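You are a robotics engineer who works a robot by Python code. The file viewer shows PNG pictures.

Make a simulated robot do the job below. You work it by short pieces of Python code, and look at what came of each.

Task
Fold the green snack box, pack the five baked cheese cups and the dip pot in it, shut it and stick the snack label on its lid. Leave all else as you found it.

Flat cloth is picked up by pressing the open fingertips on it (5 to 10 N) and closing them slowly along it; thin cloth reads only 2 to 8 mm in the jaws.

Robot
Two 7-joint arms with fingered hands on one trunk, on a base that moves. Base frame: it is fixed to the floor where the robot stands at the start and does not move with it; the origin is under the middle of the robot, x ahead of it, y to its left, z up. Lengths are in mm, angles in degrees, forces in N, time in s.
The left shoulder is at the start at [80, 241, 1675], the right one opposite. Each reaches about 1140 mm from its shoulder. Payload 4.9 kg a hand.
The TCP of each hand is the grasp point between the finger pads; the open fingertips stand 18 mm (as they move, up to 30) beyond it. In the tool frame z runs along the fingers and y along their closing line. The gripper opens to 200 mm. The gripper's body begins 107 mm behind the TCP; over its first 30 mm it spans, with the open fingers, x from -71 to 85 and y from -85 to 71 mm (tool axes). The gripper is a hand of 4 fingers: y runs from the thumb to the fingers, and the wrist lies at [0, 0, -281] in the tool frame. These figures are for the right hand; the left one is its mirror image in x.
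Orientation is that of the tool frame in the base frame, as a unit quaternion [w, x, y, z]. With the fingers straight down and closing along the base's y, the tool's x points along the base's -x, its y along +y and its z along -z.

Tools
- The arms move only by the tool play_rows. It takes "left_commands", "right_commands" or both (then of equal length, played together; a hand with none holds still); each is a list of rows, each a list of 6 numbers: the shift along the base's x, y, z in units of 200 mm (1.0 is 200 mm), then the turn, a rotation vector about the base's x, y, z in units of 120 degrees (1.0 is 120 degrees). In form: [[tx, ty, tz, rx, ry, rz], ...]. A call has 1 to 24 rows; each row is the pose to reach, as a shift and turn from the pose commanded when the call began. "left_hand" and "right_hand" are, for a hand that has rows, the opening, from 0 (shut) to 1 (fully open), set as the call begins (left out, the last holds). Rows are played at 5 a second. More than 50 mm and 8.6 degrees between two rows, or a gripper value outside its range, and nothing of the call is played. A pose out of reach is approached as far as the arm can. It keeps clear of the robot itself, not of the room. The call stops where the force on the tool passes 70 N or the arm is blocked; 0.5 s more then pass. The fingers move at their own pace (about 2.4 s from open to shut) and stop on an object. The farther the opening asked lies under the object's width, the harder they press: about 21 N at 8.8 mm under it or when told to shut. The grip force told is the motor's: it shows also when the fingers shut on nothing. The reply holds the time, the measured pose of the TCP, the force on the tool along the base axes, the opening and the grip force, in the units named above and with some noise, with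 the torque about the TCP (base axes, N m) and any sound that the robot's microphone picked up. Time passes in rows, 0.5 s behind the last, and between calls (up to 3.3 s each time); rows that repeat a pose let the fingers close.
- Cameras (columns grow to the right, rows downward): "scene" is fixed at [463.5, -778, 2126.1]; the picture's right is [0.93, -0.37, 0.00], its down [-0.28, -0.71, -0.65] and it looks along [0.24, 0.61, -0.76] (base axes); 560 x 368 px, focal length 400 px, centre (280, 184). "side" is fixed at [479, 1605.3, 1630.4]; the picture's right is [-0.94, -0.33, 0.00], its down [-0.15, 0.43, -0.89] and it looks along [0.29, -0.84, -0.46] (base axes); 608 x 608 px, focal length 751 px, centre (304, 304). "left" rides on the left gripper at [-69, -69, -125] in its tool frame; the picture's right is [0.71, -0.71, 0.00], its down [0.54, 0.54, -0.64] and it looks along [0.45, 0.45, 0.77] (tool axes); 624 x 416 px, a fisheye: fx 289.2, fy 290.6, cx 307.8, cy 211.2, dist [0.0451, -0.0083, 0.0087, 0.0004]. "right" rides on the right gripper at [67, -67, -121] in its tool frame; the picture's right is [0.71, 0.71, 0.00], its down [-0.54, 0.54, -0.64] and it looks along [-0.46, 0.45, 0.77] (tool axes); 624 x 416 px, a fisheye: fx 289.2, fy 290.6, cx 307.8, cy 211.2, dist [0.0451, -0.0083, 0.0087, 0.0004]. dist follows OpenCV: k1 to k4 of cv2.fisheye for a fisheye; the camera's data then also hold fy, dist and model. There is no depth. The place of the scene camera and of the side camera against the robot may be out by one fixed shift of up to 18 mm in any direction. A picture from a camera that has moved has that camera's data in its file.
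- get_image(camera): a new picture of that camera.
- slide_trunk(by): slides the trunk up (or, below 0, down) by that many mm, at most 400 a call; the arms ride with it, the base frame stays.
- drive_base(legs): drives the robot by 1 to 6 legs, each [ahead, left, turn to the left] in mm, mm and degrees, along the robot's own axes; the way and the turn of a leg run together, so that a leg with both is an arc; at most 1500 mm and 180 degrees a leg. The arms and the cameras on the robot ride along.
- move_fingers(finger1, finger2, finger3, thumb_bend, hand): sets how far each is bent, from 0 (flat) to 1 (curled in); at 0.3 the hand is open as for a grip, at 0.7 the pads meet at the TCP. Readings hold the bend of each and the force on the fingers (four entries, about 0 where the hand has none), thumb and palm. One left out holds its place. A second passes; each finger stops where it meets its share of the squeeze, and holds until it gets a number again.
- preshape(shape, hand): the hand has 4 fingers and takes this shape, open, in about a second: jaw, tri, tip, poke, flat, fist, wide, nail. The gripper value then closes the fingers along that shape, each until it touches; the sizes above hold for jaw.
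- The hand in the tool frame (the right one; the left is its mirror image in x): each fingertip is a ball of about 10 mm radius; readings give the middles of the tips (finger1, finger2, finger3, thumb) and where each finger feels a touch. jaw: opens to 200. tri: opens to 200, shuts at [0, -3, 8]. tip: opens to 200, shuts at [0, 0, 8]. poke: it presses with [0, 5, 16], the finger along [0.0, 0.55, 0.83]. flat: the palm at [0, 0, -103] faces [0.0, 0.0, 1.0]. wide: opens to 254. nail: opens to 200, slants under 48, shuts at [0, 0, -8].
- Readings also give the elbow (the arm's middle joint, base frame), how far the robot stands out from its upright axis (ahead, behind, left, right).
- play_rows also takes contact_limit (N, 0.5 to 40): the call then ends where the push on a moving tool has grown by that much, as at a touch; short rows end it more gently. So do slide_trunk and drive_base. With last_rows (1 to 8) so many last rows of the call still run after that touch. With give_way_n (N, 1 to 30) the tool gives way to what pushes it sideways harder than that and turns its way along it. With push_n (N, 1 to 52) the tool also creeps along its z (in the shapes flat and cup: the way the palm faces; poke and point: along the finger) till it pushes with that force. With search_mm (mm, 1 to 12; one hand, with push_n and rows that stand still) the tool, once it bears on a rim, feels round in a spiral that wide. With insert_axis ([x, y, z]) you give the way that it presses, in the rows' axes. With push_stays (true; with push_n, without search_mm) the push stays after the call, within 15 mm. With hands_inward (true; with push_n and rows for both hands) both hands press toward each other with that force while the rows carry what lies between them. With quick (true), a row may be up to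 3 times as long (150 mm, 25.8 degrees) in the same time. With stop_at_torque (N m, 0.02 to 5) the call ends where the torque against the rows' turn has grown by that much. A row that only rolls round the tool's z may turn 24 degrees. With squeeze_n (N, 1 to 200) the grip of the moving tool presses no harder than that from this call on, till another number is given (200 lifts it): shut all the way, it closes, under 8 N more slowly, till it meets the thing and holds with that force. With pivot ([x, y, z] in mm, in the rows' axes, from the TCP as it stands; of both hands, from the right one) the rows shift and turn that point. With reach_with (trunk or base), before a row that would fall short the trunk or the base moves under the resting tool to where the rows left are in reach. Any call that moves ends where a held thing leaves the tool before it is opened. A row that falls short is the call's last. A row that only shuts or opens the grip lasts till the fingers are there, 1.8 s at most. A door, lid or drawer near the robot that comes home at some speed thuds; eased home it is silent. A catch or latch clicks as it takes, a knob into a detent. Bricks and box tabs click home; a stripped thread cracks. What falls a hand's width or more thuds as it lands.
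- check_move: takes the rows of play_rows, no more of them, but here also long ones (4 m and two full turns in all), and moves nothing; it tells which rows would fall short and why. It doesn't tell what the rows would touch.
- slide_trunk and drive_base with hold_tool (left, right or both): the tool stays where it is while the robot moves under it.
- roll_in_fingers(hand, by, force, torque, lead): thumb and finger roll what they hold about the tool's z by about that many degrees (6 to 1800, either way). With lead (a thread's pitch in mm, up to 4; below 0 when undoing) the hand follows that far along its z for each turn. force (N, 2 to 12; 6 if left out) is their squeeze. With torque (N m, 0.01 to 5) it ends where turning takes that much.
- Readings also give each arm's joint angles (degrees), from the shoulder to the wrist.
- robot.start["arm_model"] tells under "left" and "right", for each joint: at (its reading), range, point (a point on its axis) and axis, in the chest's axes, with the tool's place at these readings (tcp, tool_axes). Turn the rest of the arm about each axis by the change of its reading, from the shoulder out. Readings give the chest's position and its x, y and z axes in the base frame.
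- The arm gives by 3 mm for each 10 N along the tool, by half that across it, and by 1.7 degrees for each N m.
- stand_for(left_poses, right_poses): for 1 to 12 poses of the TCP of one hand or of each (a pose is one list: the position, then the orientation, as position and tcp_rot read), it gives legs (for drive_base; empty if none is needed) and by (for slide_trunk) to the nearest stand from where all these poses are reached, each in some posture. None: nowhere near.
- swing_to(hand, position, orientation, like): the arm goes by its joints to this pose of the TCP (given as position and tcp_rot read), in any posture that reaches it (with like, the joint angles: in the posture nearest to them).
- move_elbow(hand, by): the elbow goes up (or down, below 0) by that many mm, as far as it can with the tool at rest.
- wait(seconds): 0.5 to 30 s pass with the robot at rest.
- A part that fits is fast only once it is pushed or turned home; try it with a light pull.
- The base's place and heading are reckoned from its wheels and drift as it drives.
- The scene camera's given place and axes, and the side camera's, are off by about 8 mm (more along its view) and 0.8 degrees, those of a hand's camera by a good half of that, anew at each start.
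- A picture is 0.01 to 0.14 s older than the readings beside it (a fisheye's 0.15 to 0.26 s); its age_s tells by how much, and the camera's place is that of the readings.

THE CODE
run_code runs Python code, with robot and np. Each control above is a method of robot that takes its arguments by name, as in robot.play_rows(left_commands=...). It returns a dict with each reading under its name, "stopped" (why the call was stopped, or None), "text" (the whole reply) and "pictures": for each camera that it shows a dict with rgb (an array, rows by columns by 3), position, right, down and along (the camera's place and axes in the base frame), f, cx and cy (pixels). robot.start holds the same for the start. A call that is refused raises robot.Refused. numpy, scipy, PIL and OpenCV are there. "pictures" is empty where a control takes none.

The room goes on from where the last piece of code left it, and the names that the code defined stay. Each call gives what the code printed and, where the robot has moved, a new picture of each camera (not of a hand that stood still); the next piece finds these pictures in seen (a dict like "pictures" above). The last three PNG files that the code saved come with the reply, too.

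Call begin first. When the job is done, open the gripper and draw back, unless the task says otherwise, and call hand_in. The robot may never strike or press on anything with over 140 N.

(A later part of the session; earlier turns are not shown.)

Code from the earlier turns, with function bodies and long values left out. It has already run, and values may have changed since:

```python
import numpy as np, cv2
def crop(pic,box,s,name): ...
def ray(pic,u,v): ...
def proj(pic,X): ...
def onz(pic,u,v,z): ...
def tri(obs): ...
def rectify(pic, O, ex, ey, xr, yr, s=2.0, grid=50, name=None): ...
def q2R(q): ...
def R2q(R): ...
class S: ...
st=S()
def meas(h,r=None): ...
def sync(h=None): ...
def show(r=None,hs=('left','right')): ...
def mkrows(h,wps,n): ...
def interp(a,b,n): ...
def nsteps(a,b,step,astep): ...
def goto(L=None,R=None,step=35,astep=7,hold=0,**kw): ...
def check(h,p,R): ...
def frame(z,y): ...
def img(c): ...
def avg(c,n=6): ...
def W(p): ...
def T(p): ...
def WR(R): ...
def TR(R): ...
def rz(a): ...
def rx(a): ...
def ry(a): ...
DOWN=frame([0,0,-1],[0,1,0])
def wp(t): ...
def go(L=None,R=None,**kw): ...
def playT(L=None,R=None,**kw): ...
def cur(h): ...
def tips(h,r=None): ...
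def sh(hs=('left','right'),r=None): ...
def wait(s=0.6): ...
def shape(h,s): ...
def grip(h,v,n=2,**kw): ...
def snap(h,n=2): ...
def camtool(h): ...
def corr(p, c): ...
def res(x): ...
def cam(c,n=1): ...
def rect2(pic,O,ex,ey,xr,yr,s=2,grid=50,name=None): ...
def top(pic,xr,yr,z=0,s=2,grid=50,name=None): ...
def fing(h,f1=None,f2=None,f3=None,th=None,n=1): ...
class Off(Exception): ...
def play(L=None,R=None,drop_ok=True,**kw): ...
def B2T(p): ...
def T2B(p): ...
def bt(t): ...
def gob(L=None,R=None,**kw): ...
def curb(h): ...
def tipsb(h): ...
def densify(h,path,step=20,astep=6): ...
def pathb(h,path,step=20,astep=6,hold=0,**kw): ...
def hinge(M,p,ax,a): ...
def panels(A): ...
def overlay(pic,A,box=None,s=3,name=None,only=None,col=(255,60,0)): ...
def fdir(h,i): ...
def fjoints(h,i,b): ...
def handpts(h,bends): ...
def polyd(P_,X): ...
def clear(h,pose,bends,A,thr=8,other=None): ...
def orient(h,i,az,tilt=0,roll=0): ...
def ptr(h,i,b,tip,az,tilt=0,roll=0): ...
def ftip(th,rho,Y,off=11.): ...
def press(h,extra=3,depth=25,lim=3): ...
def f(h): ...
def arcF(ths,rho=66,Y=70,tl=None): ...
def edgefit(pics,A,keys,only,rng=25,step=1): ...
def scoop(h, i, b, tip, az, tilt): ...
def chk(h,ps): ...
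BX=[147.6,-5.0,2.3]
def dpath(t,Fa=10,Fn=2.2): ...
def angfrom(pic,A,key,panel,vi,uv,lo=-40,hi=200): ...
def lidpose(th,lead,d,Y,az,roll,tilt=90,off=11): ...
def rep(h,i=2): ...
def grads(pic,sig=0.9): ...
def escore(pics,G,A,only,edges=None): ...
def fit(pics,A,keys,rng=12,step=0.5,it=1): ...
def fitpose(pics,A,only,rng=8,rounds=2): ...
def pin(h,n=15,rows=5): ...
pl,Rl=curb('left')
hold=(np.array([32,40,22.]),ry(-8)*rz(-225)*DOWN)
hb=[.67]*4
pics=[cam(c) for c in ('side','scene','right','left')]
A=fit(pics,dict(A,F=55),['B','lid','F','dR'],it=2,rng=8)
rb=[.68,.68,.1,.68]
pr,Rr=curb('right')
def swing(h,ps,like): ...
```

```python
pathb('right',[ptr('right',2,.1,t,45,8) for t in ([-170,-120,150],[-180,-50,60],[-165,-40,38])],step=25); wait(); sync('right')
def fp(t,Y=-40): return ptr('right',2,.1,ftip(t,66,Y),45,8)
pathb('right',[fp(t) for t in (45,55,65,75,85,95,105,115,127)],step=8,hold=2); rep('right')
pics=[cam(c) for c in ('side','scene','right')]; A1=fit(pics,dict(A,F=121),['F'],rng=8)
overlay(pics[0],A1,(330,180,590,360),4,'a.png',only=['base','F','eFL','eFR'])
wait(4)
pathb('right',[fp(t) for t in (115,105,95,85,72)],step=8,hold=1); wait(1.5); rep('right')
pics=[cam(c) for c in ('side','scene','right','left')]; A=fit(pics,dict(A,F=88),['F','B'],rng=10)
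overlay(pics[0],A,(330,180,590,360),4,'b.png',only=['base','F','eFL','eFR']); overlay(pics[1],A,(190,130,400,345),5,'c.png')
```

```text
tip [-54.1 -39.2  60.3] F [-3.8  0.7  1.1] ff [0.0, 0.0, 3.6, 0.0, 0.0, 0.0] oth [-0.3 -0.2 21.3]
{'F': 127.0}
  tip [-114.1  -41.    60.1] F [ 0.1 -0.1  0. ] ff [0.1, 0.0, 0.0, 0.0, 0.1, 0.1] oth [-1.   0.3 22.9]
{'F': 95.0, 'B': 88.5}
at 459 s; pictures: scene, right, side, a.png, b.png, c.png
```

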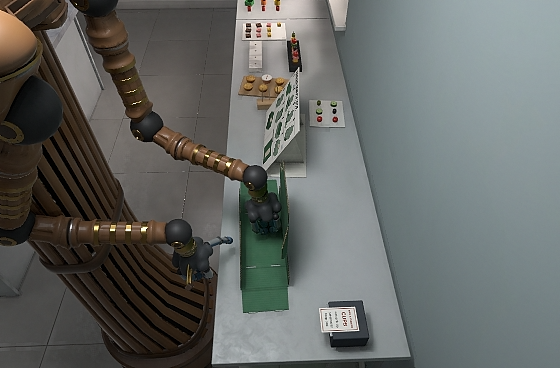

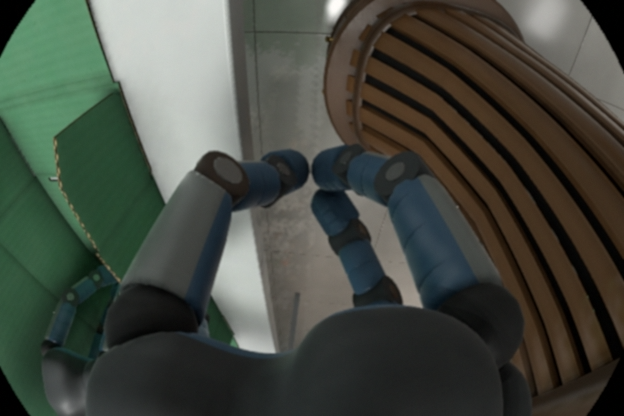

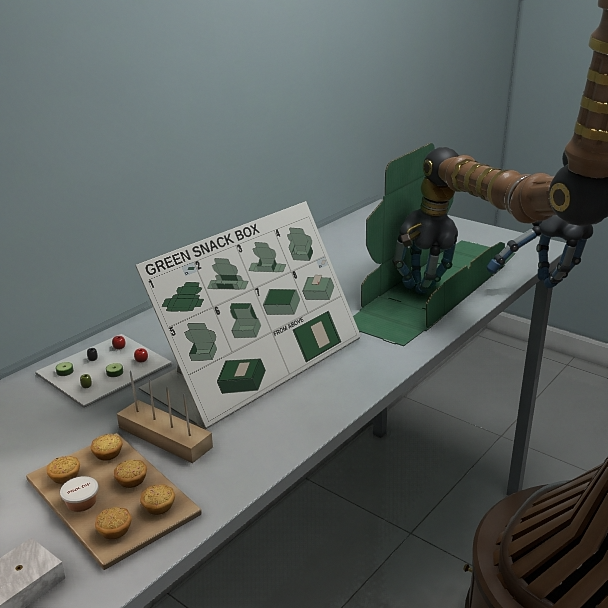

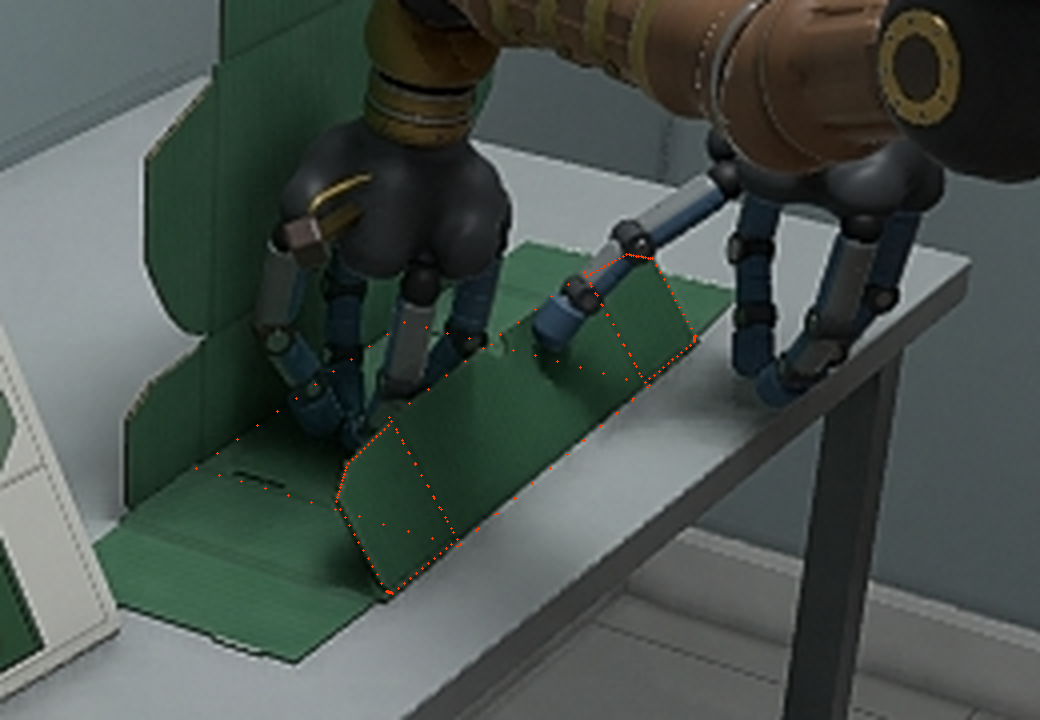

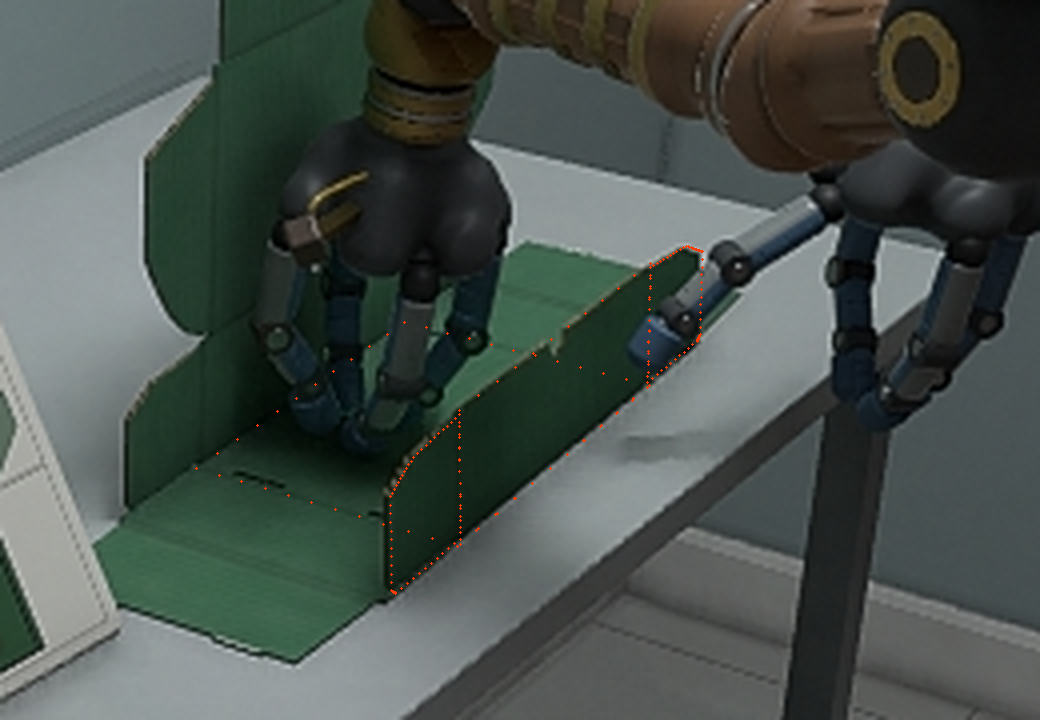

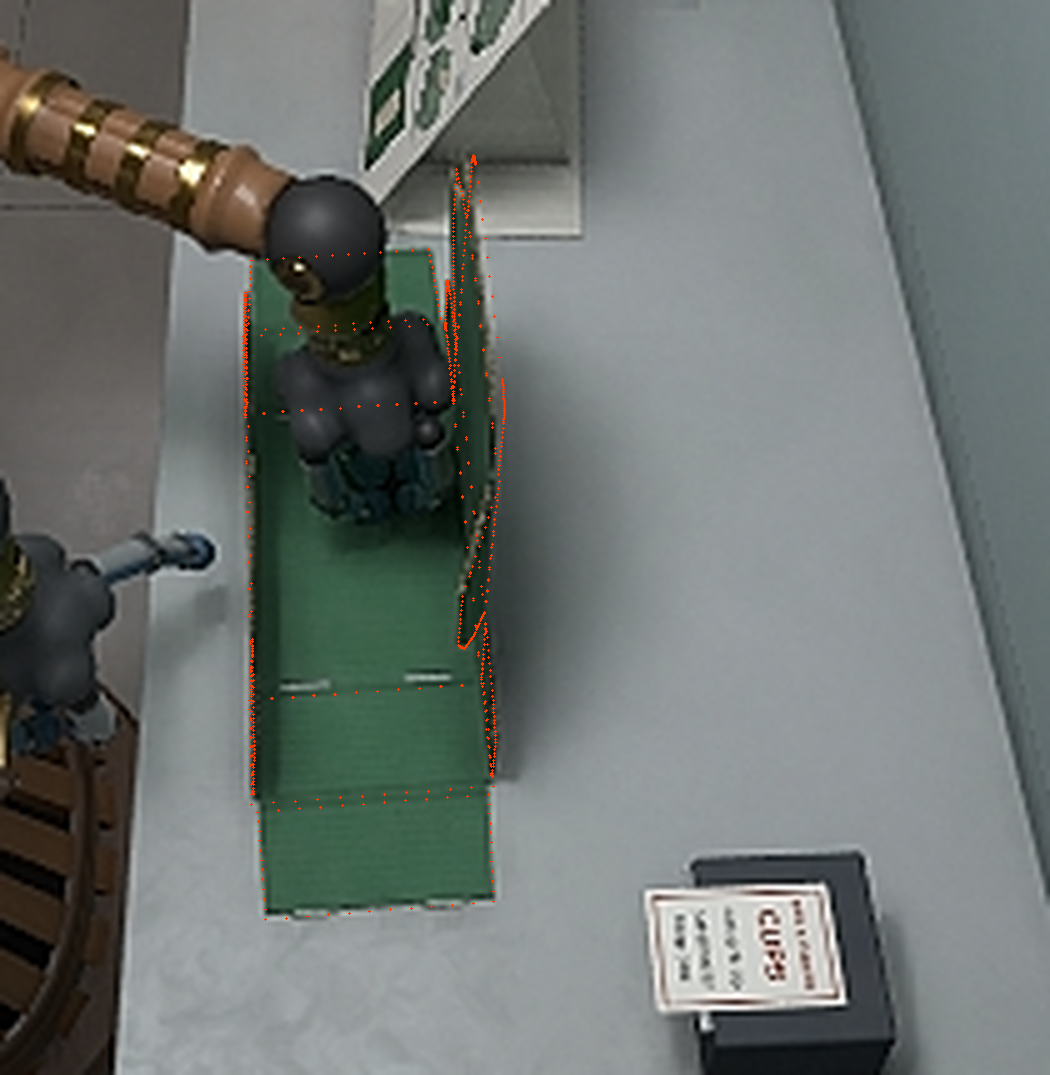

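```python
def etip(fb,s,phi,rho=55,z=45,off=11):
    # fb=-1 front,+1 back ; s=+1 left,-1 right
    t=np.radians(phi); return np.array([fb*(82-rho*np.sin(t)+off*np.cos(t)),s*(123+rho*np.cos(t)+off*np.sin(t)),z])
hold=curb('left')
for fb,key,azs in ((-1,'eFR',(60,70)),(1,'eBR',(78,65))):
    for phi in (-12,0,30,60,90,125):
        az=np.interp(phi,[0,90],azs); ps=ptr('right',2,.1,etip(fb,-1,phi),az,0)
        print(key,phi,clear('right',ps,rb,dict(A,**{key:max(phi,0)},**({'eFR':88} if fb>0 else {})),thr=12,other=('left',hold,hb)),chk('right',ps))
```

```text
eFR -12  every row is in reach
eFR 0 f3.2-eFR:4 every row is in reach
eFR 30 f3.2-eFR:3 every row is in reach
eFR 60 f3.2-eFR:2 every row is in reach
eFR 90 f3.2-eFR:-0 every row is in reach
eFR 125 f3.2-eFR:-3 every row is in reach
eBR -12 f3.1-eBR:6 right hand would fall short: row 1 (row 1: joint 1 at its end (1 is at the shoulder); short by 5.0 mm and 0.0 degrees; another posture of the arm reaches the last pose; with reach_with the robot looks for a place from which the rows are in reach)
eBR 0 f3.1-eBR:-5 every row is in reach
eBR 30 f3.2-eBR:-1 every row is in reach
eBR 60 f3.2-eBR:-1 every row is in reach
eBR 90 f3.2-eBR:-0 every row is in reach
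eBR 125 f3.2-eBR:0 every row is in reach
at 459 s; pictures: scene, side
```

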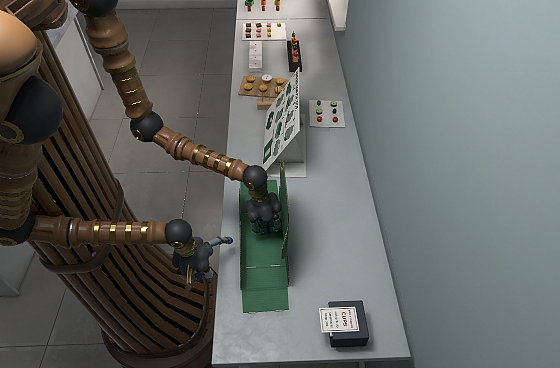

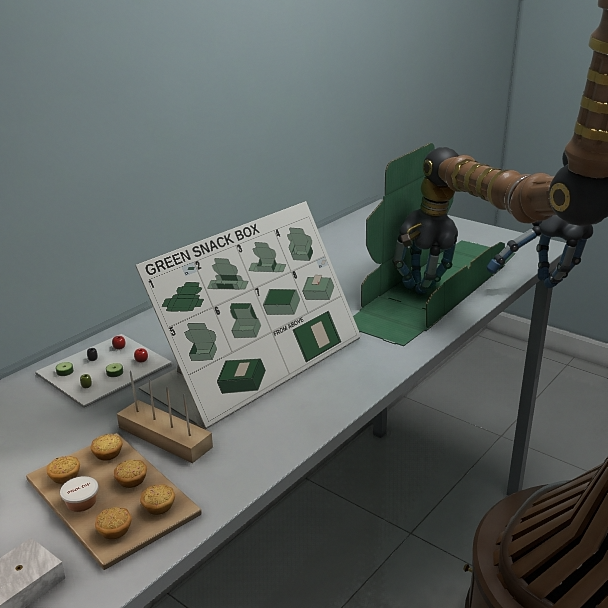

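```python
pr,Rr=curb('right'); gob(R=(pr+[0,-60,90],Rr))
fing('right',None,.1,None,None); fing('right',None,None,.68,None,n=2); rb=[.68,.1,.68,.68]
def P2(tip,az,tl=0): return ptr('right',1,.1,tip,az,tl)
print(clear('right',P2([-60,-70,64],90,-15),rb,A,thr=15,other=('left',hold,hb)))
pathb('right',[P2([-55,-75,125],90,-15)],step=25); wait(); sync('right')
pathb('right',[P2([-55,-75,64],90,-15),P2([-73.5,-75,64],90,-15)],step=6,hold=3); rep('right',1)
pathb('right',[P2([-58,-75,64],90,-15),P2([-58,-85,115],90,-15)],step=15)
pics=[cam(c) for c in ('side','scene','left')]; A=fit(pics,A,['F'],rng=10)
pathb('right',[P2([-110,-185,115],75,0),P2(etip(-1,-1,-14),75,0)],step=20)
def ear(h,i,fb,s,azs,top=120,holdt=3,z=45):
    def ps(phi): return ptr(h,i,.1,etip(fb,s,phi,z=z),np.interp(phi,[0,90],azs),0)
    pathb(h,[ps(p) for p in list(np.arange(-5,top,10))+[top]],step=10,hold=2); rep(h,i); wait(holdt)
    pathb(h,[ps(p) for p in np.arange(top-10,60,-10)],step=10,hold=1); rep(h,i)
ear('right',1,-1,-1,(75,85),top=118)
pics=[cam(c) for c in ('side','scene','left','right')]; A=fit(pics,dict(A,eFR=85),['eFR','F','eFR'],rng=14)
overlay(pics[1],A,(200,200,330,345),7,'a.png'); overlay(pics[3],A,None,2,'b.png')
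```

```text
f2.2-F:4 f1.2-eFR:12
  tip [-73.7 -77.   64.9] F [ 0.2 -0.1  0.1] ff [0.0, 0.3, 0.1, 0.0, 0.0, 0.0] oth [-3.9  1.8 22. ]
{'F': 87.0}
  tip [ -23.5 -110.5   43. ] F [ 0.  -1.  -0.1] ff [0.1, 0.8, 0.1, 0.0, 0.1, 0.0] oth [-1.8 -0.7 21.7]
  tip [ -30.  -157.3   44.4] F [0.5 0.1 0.5] ff [0.0, 0.1, 0.0, 0.0, 0.0, 0.1] oth [-1.3  0.5 21.9]
{'eFR': 84.5, 'F': 94.5}
at 487 s; pictures: scene, right, side, a.png, b.png
```

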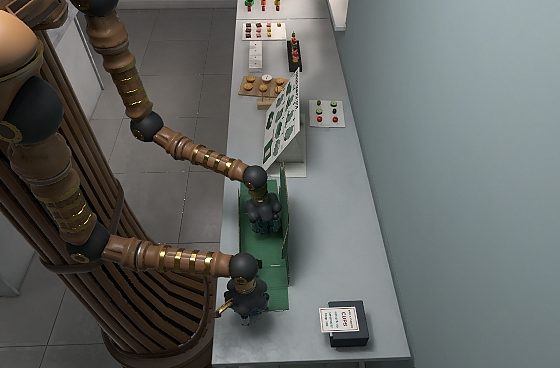

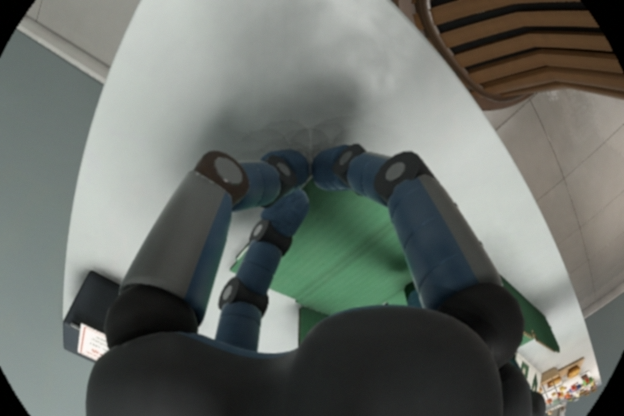

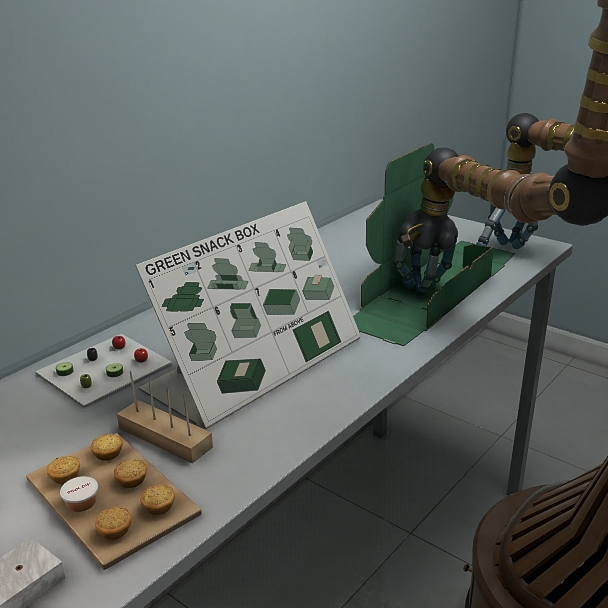

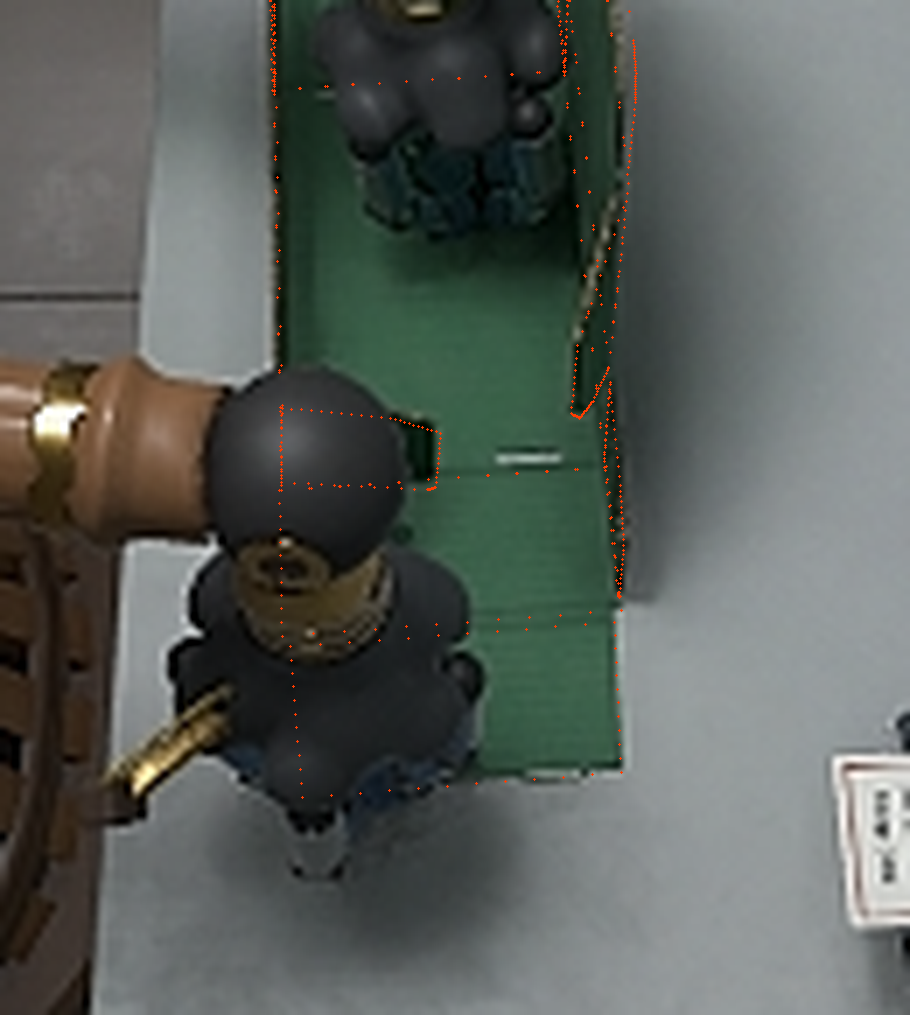

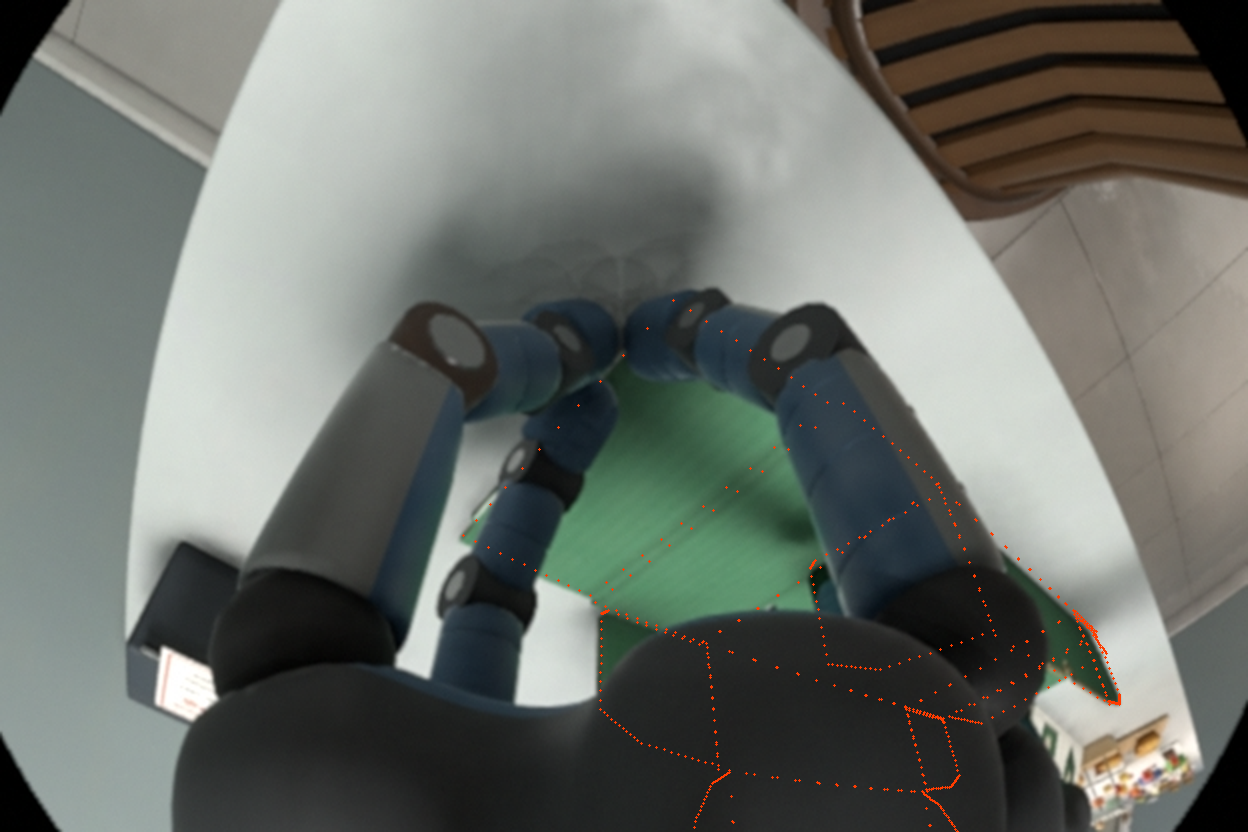

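```python
path=[P2([0,-200,48],80),P2([40,-222,48],72),P2([108,-222,48],72),P2(etip(1,-1,-16),76)]
for ps in path: print(clear('right',ps,rb,A,thr=15))
pathb('right',path,step=18)
ear('right',1,1,-1,(80,72),top=120)
gob(R=P2([20,-200,150],75,-10))
pics=[cam(c) for c in ('side','scene','left','right')]; A=fit(pics,dict(A,eBR=85),['eBR','B','eFR','F','eBR'],rng=10)
overlay(pics[1],A,(200,200,330,345),7,'a.png'); overlay(pics[2],A,None,2,'b.png')
```

```text
f2.1-eBR:9
  tip [  33.4 -109.1   44.5] F [-0.  -0.9  0.3] ff [0.1, 0.8, 0.0, 0.1, 0.0, 0.0] oth [-1.2  1.3 22.1]
  tip [  37.4 -156.    45.3] F [-0.4  1.   0.6] ff [0.0, 0.1, 0.0, 0.1, 0.1, 0.0] oth [-1.2  1.1 20.6]
{'eBR': 88.0, 'B': 90.0, 'eFR': 83.5, 'F': 93.5}
at 502 s; pictures: scene, right, side, a.png, b.png
```

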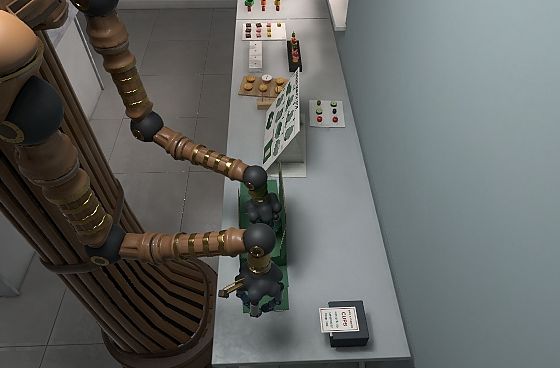

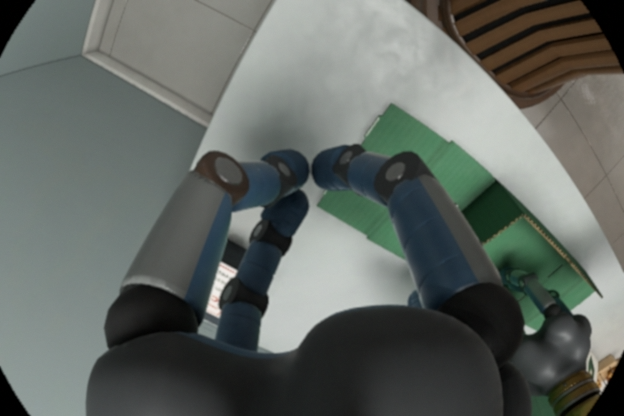

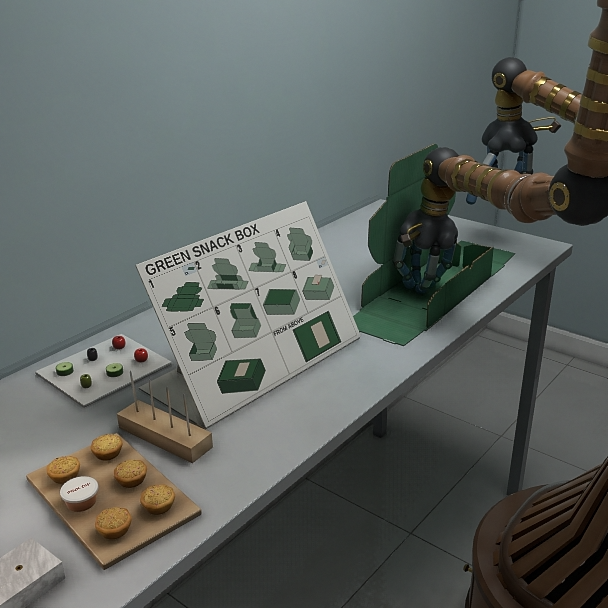

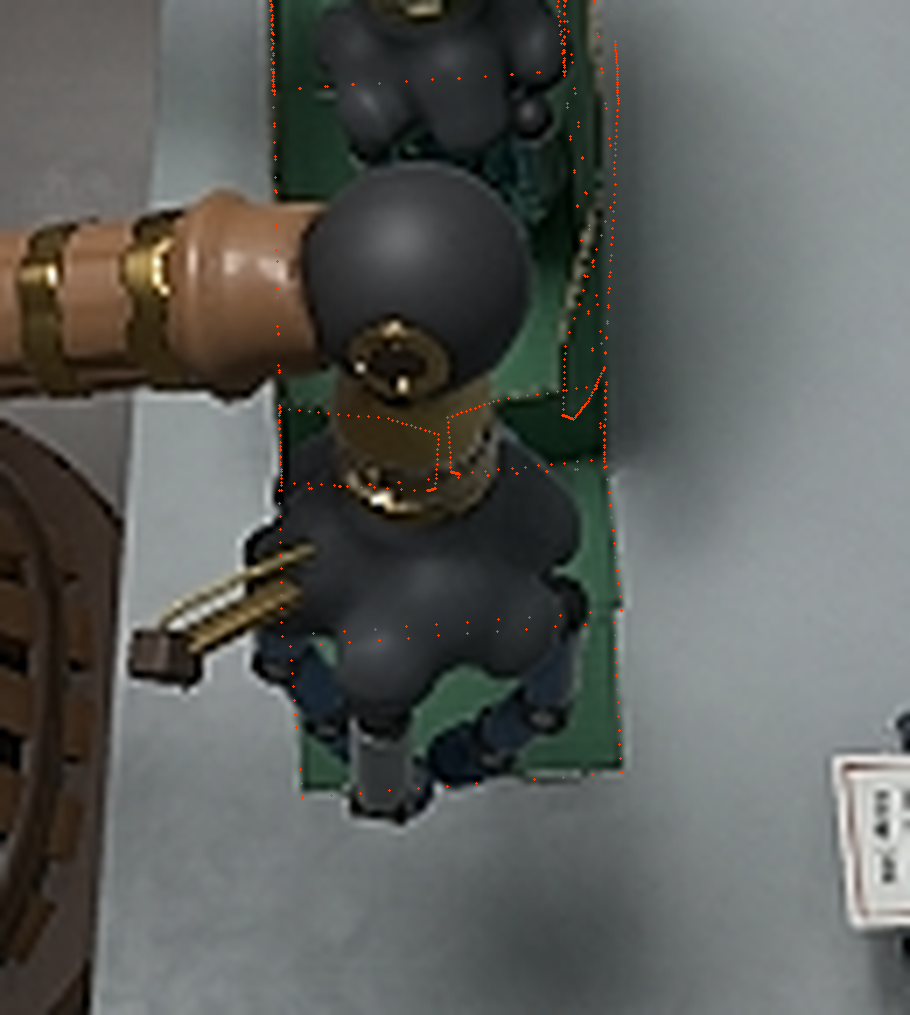

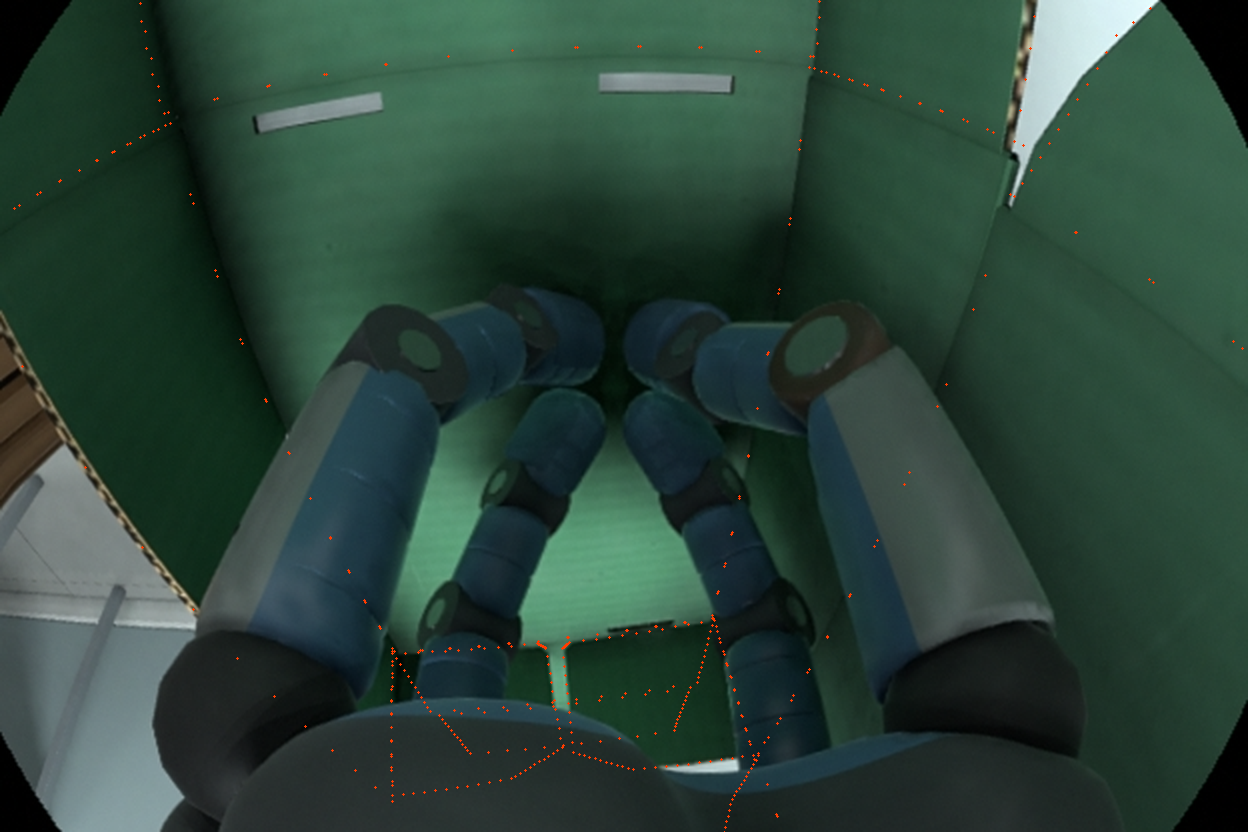

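```python
sync('left'); pl,Rl=curb('left')
pathb('left',[(pl+[-6,0,8],Rl),(np.array([-5,40,60]),Rl),(np.array([-25,60,140]),ry(-15)*rz(-225)*DOWN)],step=15)
st.r=robot.drive_base(legs=[[-100,0,0]]); print(st.r['stopped'],st.r['robot x, y, heading']); wait(1.5); sync()
gob(L=([-130,260,170],ry(-20)*rz(-135)*DOWN)); gob(L=([-110,300,170],ry(-15)*rz(-45)*DOWN))
shape('right','jaw'); grip('right',0.3,5)
gob(R=([-82,-30,135],rz(45)*DOWN)); wait(); sync(); sh()
pics=[cam(c) for c in ('side','scene','right')]; A=fit(pics,A,['B','lid','F','eBR','eFR'],rng=6)
overlay(pics[2],A,None,2,'a.png'); overlay(pics[1],A,(190,130,400,345),5,'b.png')
```

```text
None [144.9, 196.1, -19.3]
t 521.5 stopped None
  left p [ 24.8 290.5 168.8] z [0.26, 0.01, -0.97] F [-0.3  0.  -0. ] w 16.0 ff [0.0, 0.0, 0.0, 0.0, 0.1, 0.0] j [18, -18, -8, 122, 0, -90, 35]
     tips [[39.2, 277.9, 165.5], [38.3, 303.9, 164.5], [14.3, 303.6, 157.1], [15.0, 276.8, 157.9]]
  right p [ 65.3 -37.3 136. ] z [-0.0, -0.0, -1.0] F [-0.1 -0.2  0.2] w 59.7 ff [0.0, 0.1, 0.0, 0.0, 0.0, 0.1] j [-11, 2, -15, 100, 0, -102, -111]
     tips [[38.4, -66.2, 128.0], [36.5, -10.7, 128.1], [92.1, -7.9, 126.9], [94.5, -64.3, 128.0]]
{'B': 92.0, 'lid': -2.5, 'F': 93.0, 'eBR': 87.0, 'eFR': 86.0}
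at 522 s; pictures: scene, right, left, side, a.png, b.png
```

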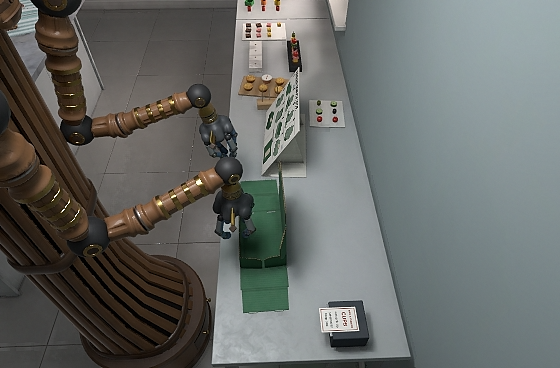

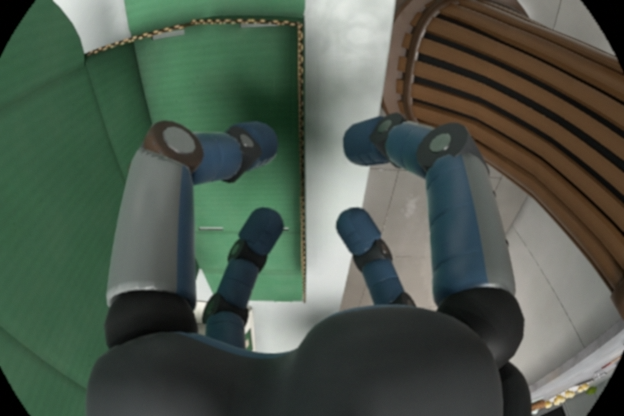

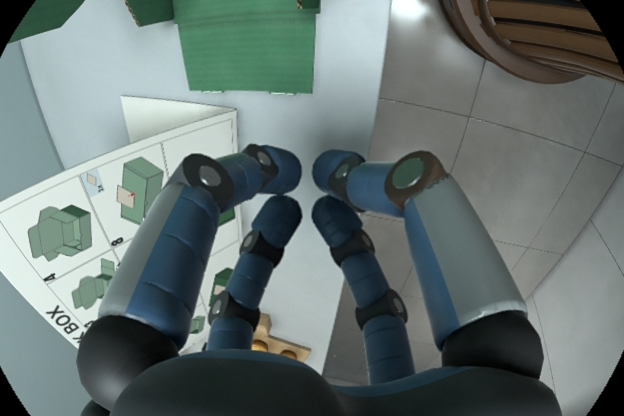

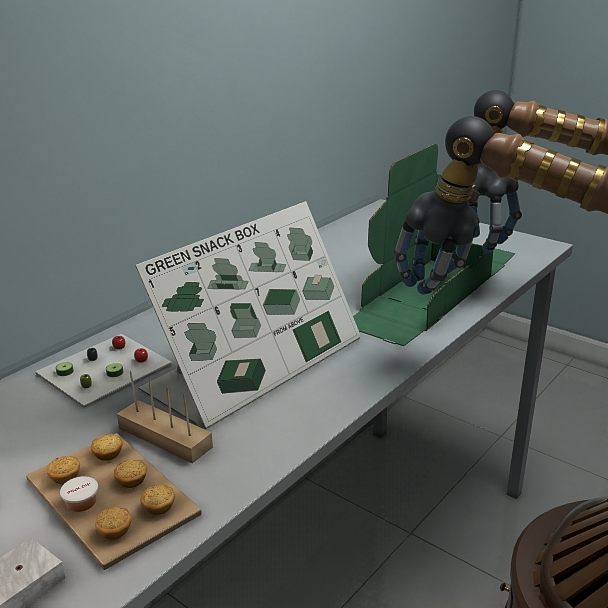

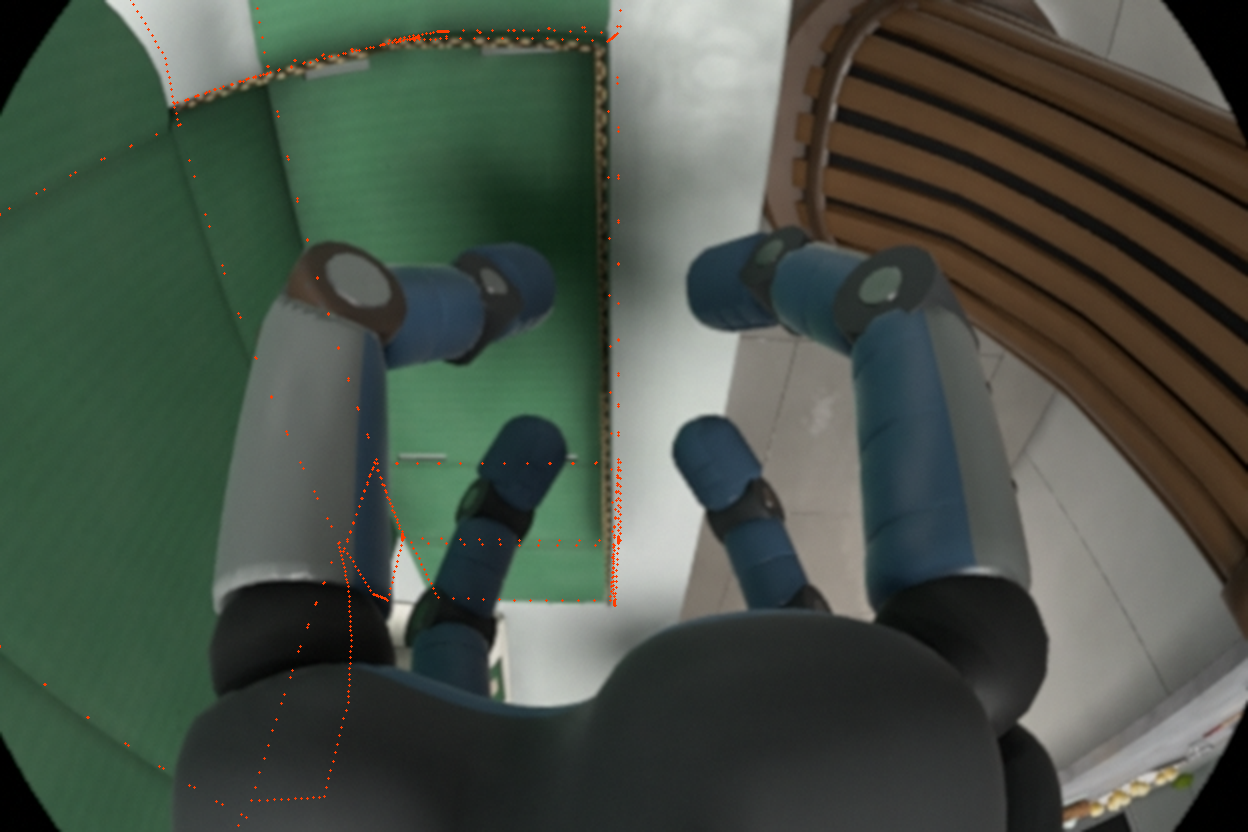

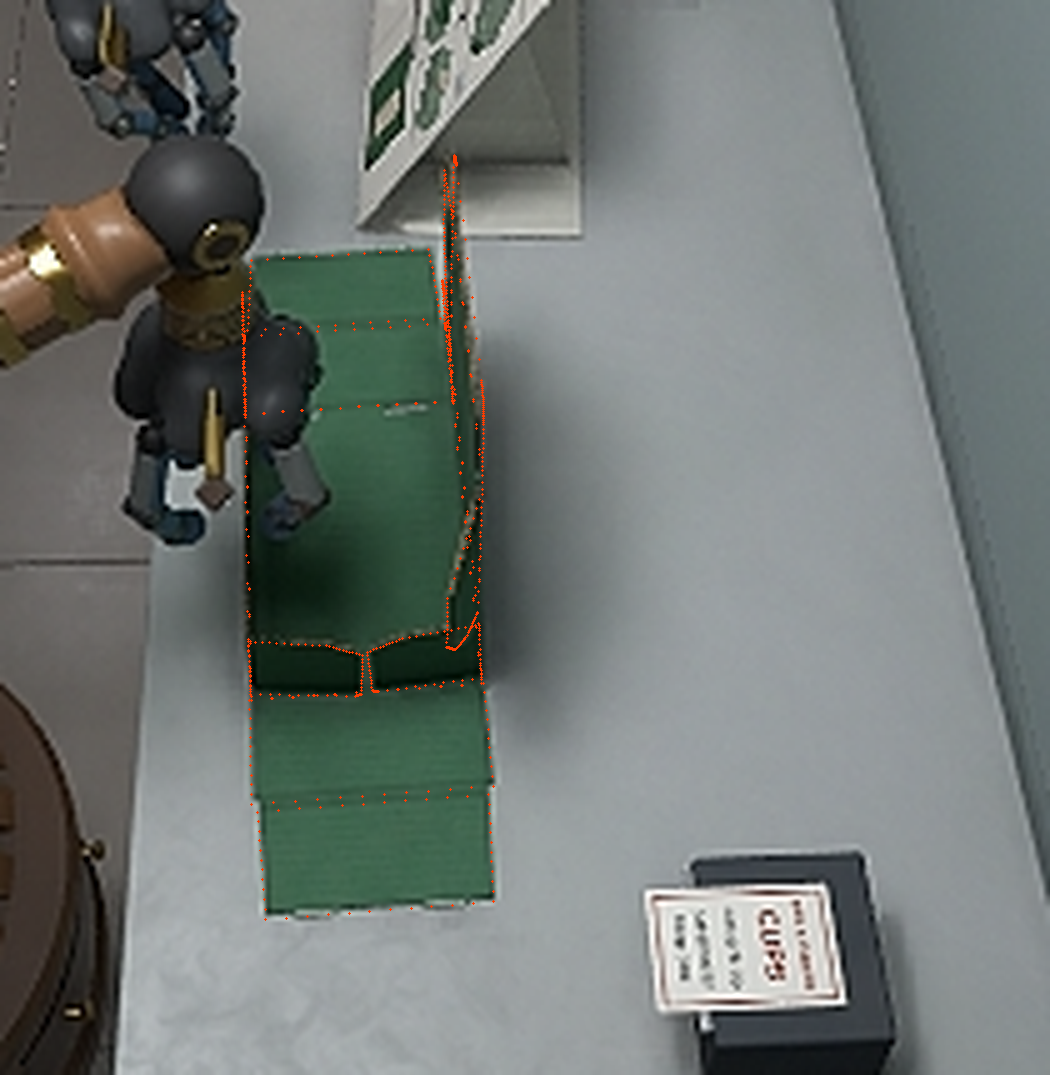

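```python
gob(R=([-78,-10,52],rz(45)*DOWN),step=15)
grip('right',0.0,8,squeeze_n=5); wait(); sh(['right'])
pb,Rb_=curb('right')
B_old=list(BX); BX[:]=[48,-60,0.0]
gob(R=(pb,Rb_),step=8,hold=1,drop_ok=False); sh(['right'])
grip('right',0.3,5); wait()
gob(R=([-78,-10,135],None),step=20); wait(); sync()
pics=[cam(c) for c in ('side','scene','right')]; fitpose(pics,A,['sL','sR','iL','iR','base'],rng=8); A=fit(pics,A,['B','lid','F','eBR','eFR'],rng=6)
overlay(pics[2],A,None,2,'a.png'); overlay(pics[1],A,(170,130,380,345),5,'b.png')
```

```text
t 527.2 stopped None
  right p [ 70.7 -17.8  50.4] z [0.01, 0.0, -1.0] F [-0.2 -0.1  0.2] w 5.9 ff [3.7, 5.7, 6.2, 0.0, 5.3, 0.0] j [-12, 3, -16, 87, 1, -90, -109]
     tips [[61.5, -27.9, 42.2], [60.2, -9.7, 41.2], [79.6, -9.9, 43.2], [80.9, -26.5, 42.2]]
t 530.6 stopped None
  right p [-29.4 -69.7  50.6] z [-0.0, 0.01, -1.0] F [0.2 1.  0.7] w 5.2 ff [4.6, 6.6, 6.3, 0.0, 7.9, 0.0] j [-11, -12, -13, 102, -2, -90, -111]
     tips [[-39.0, -79.4, 42.4], [-38.5, -61.1, 41.7], [-20.2, -62.1, 43.3], [-19.6, -78.7, 42.3]]
BX [ 52.5 -59.    1.3]
{'B': 90.0, 'lid': 3.0, 'F': 88.0, 'eBR': 89.5, 'eFR': 85.0}
at 536 s; pictures: scene, right, side, a.png, b.png
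```

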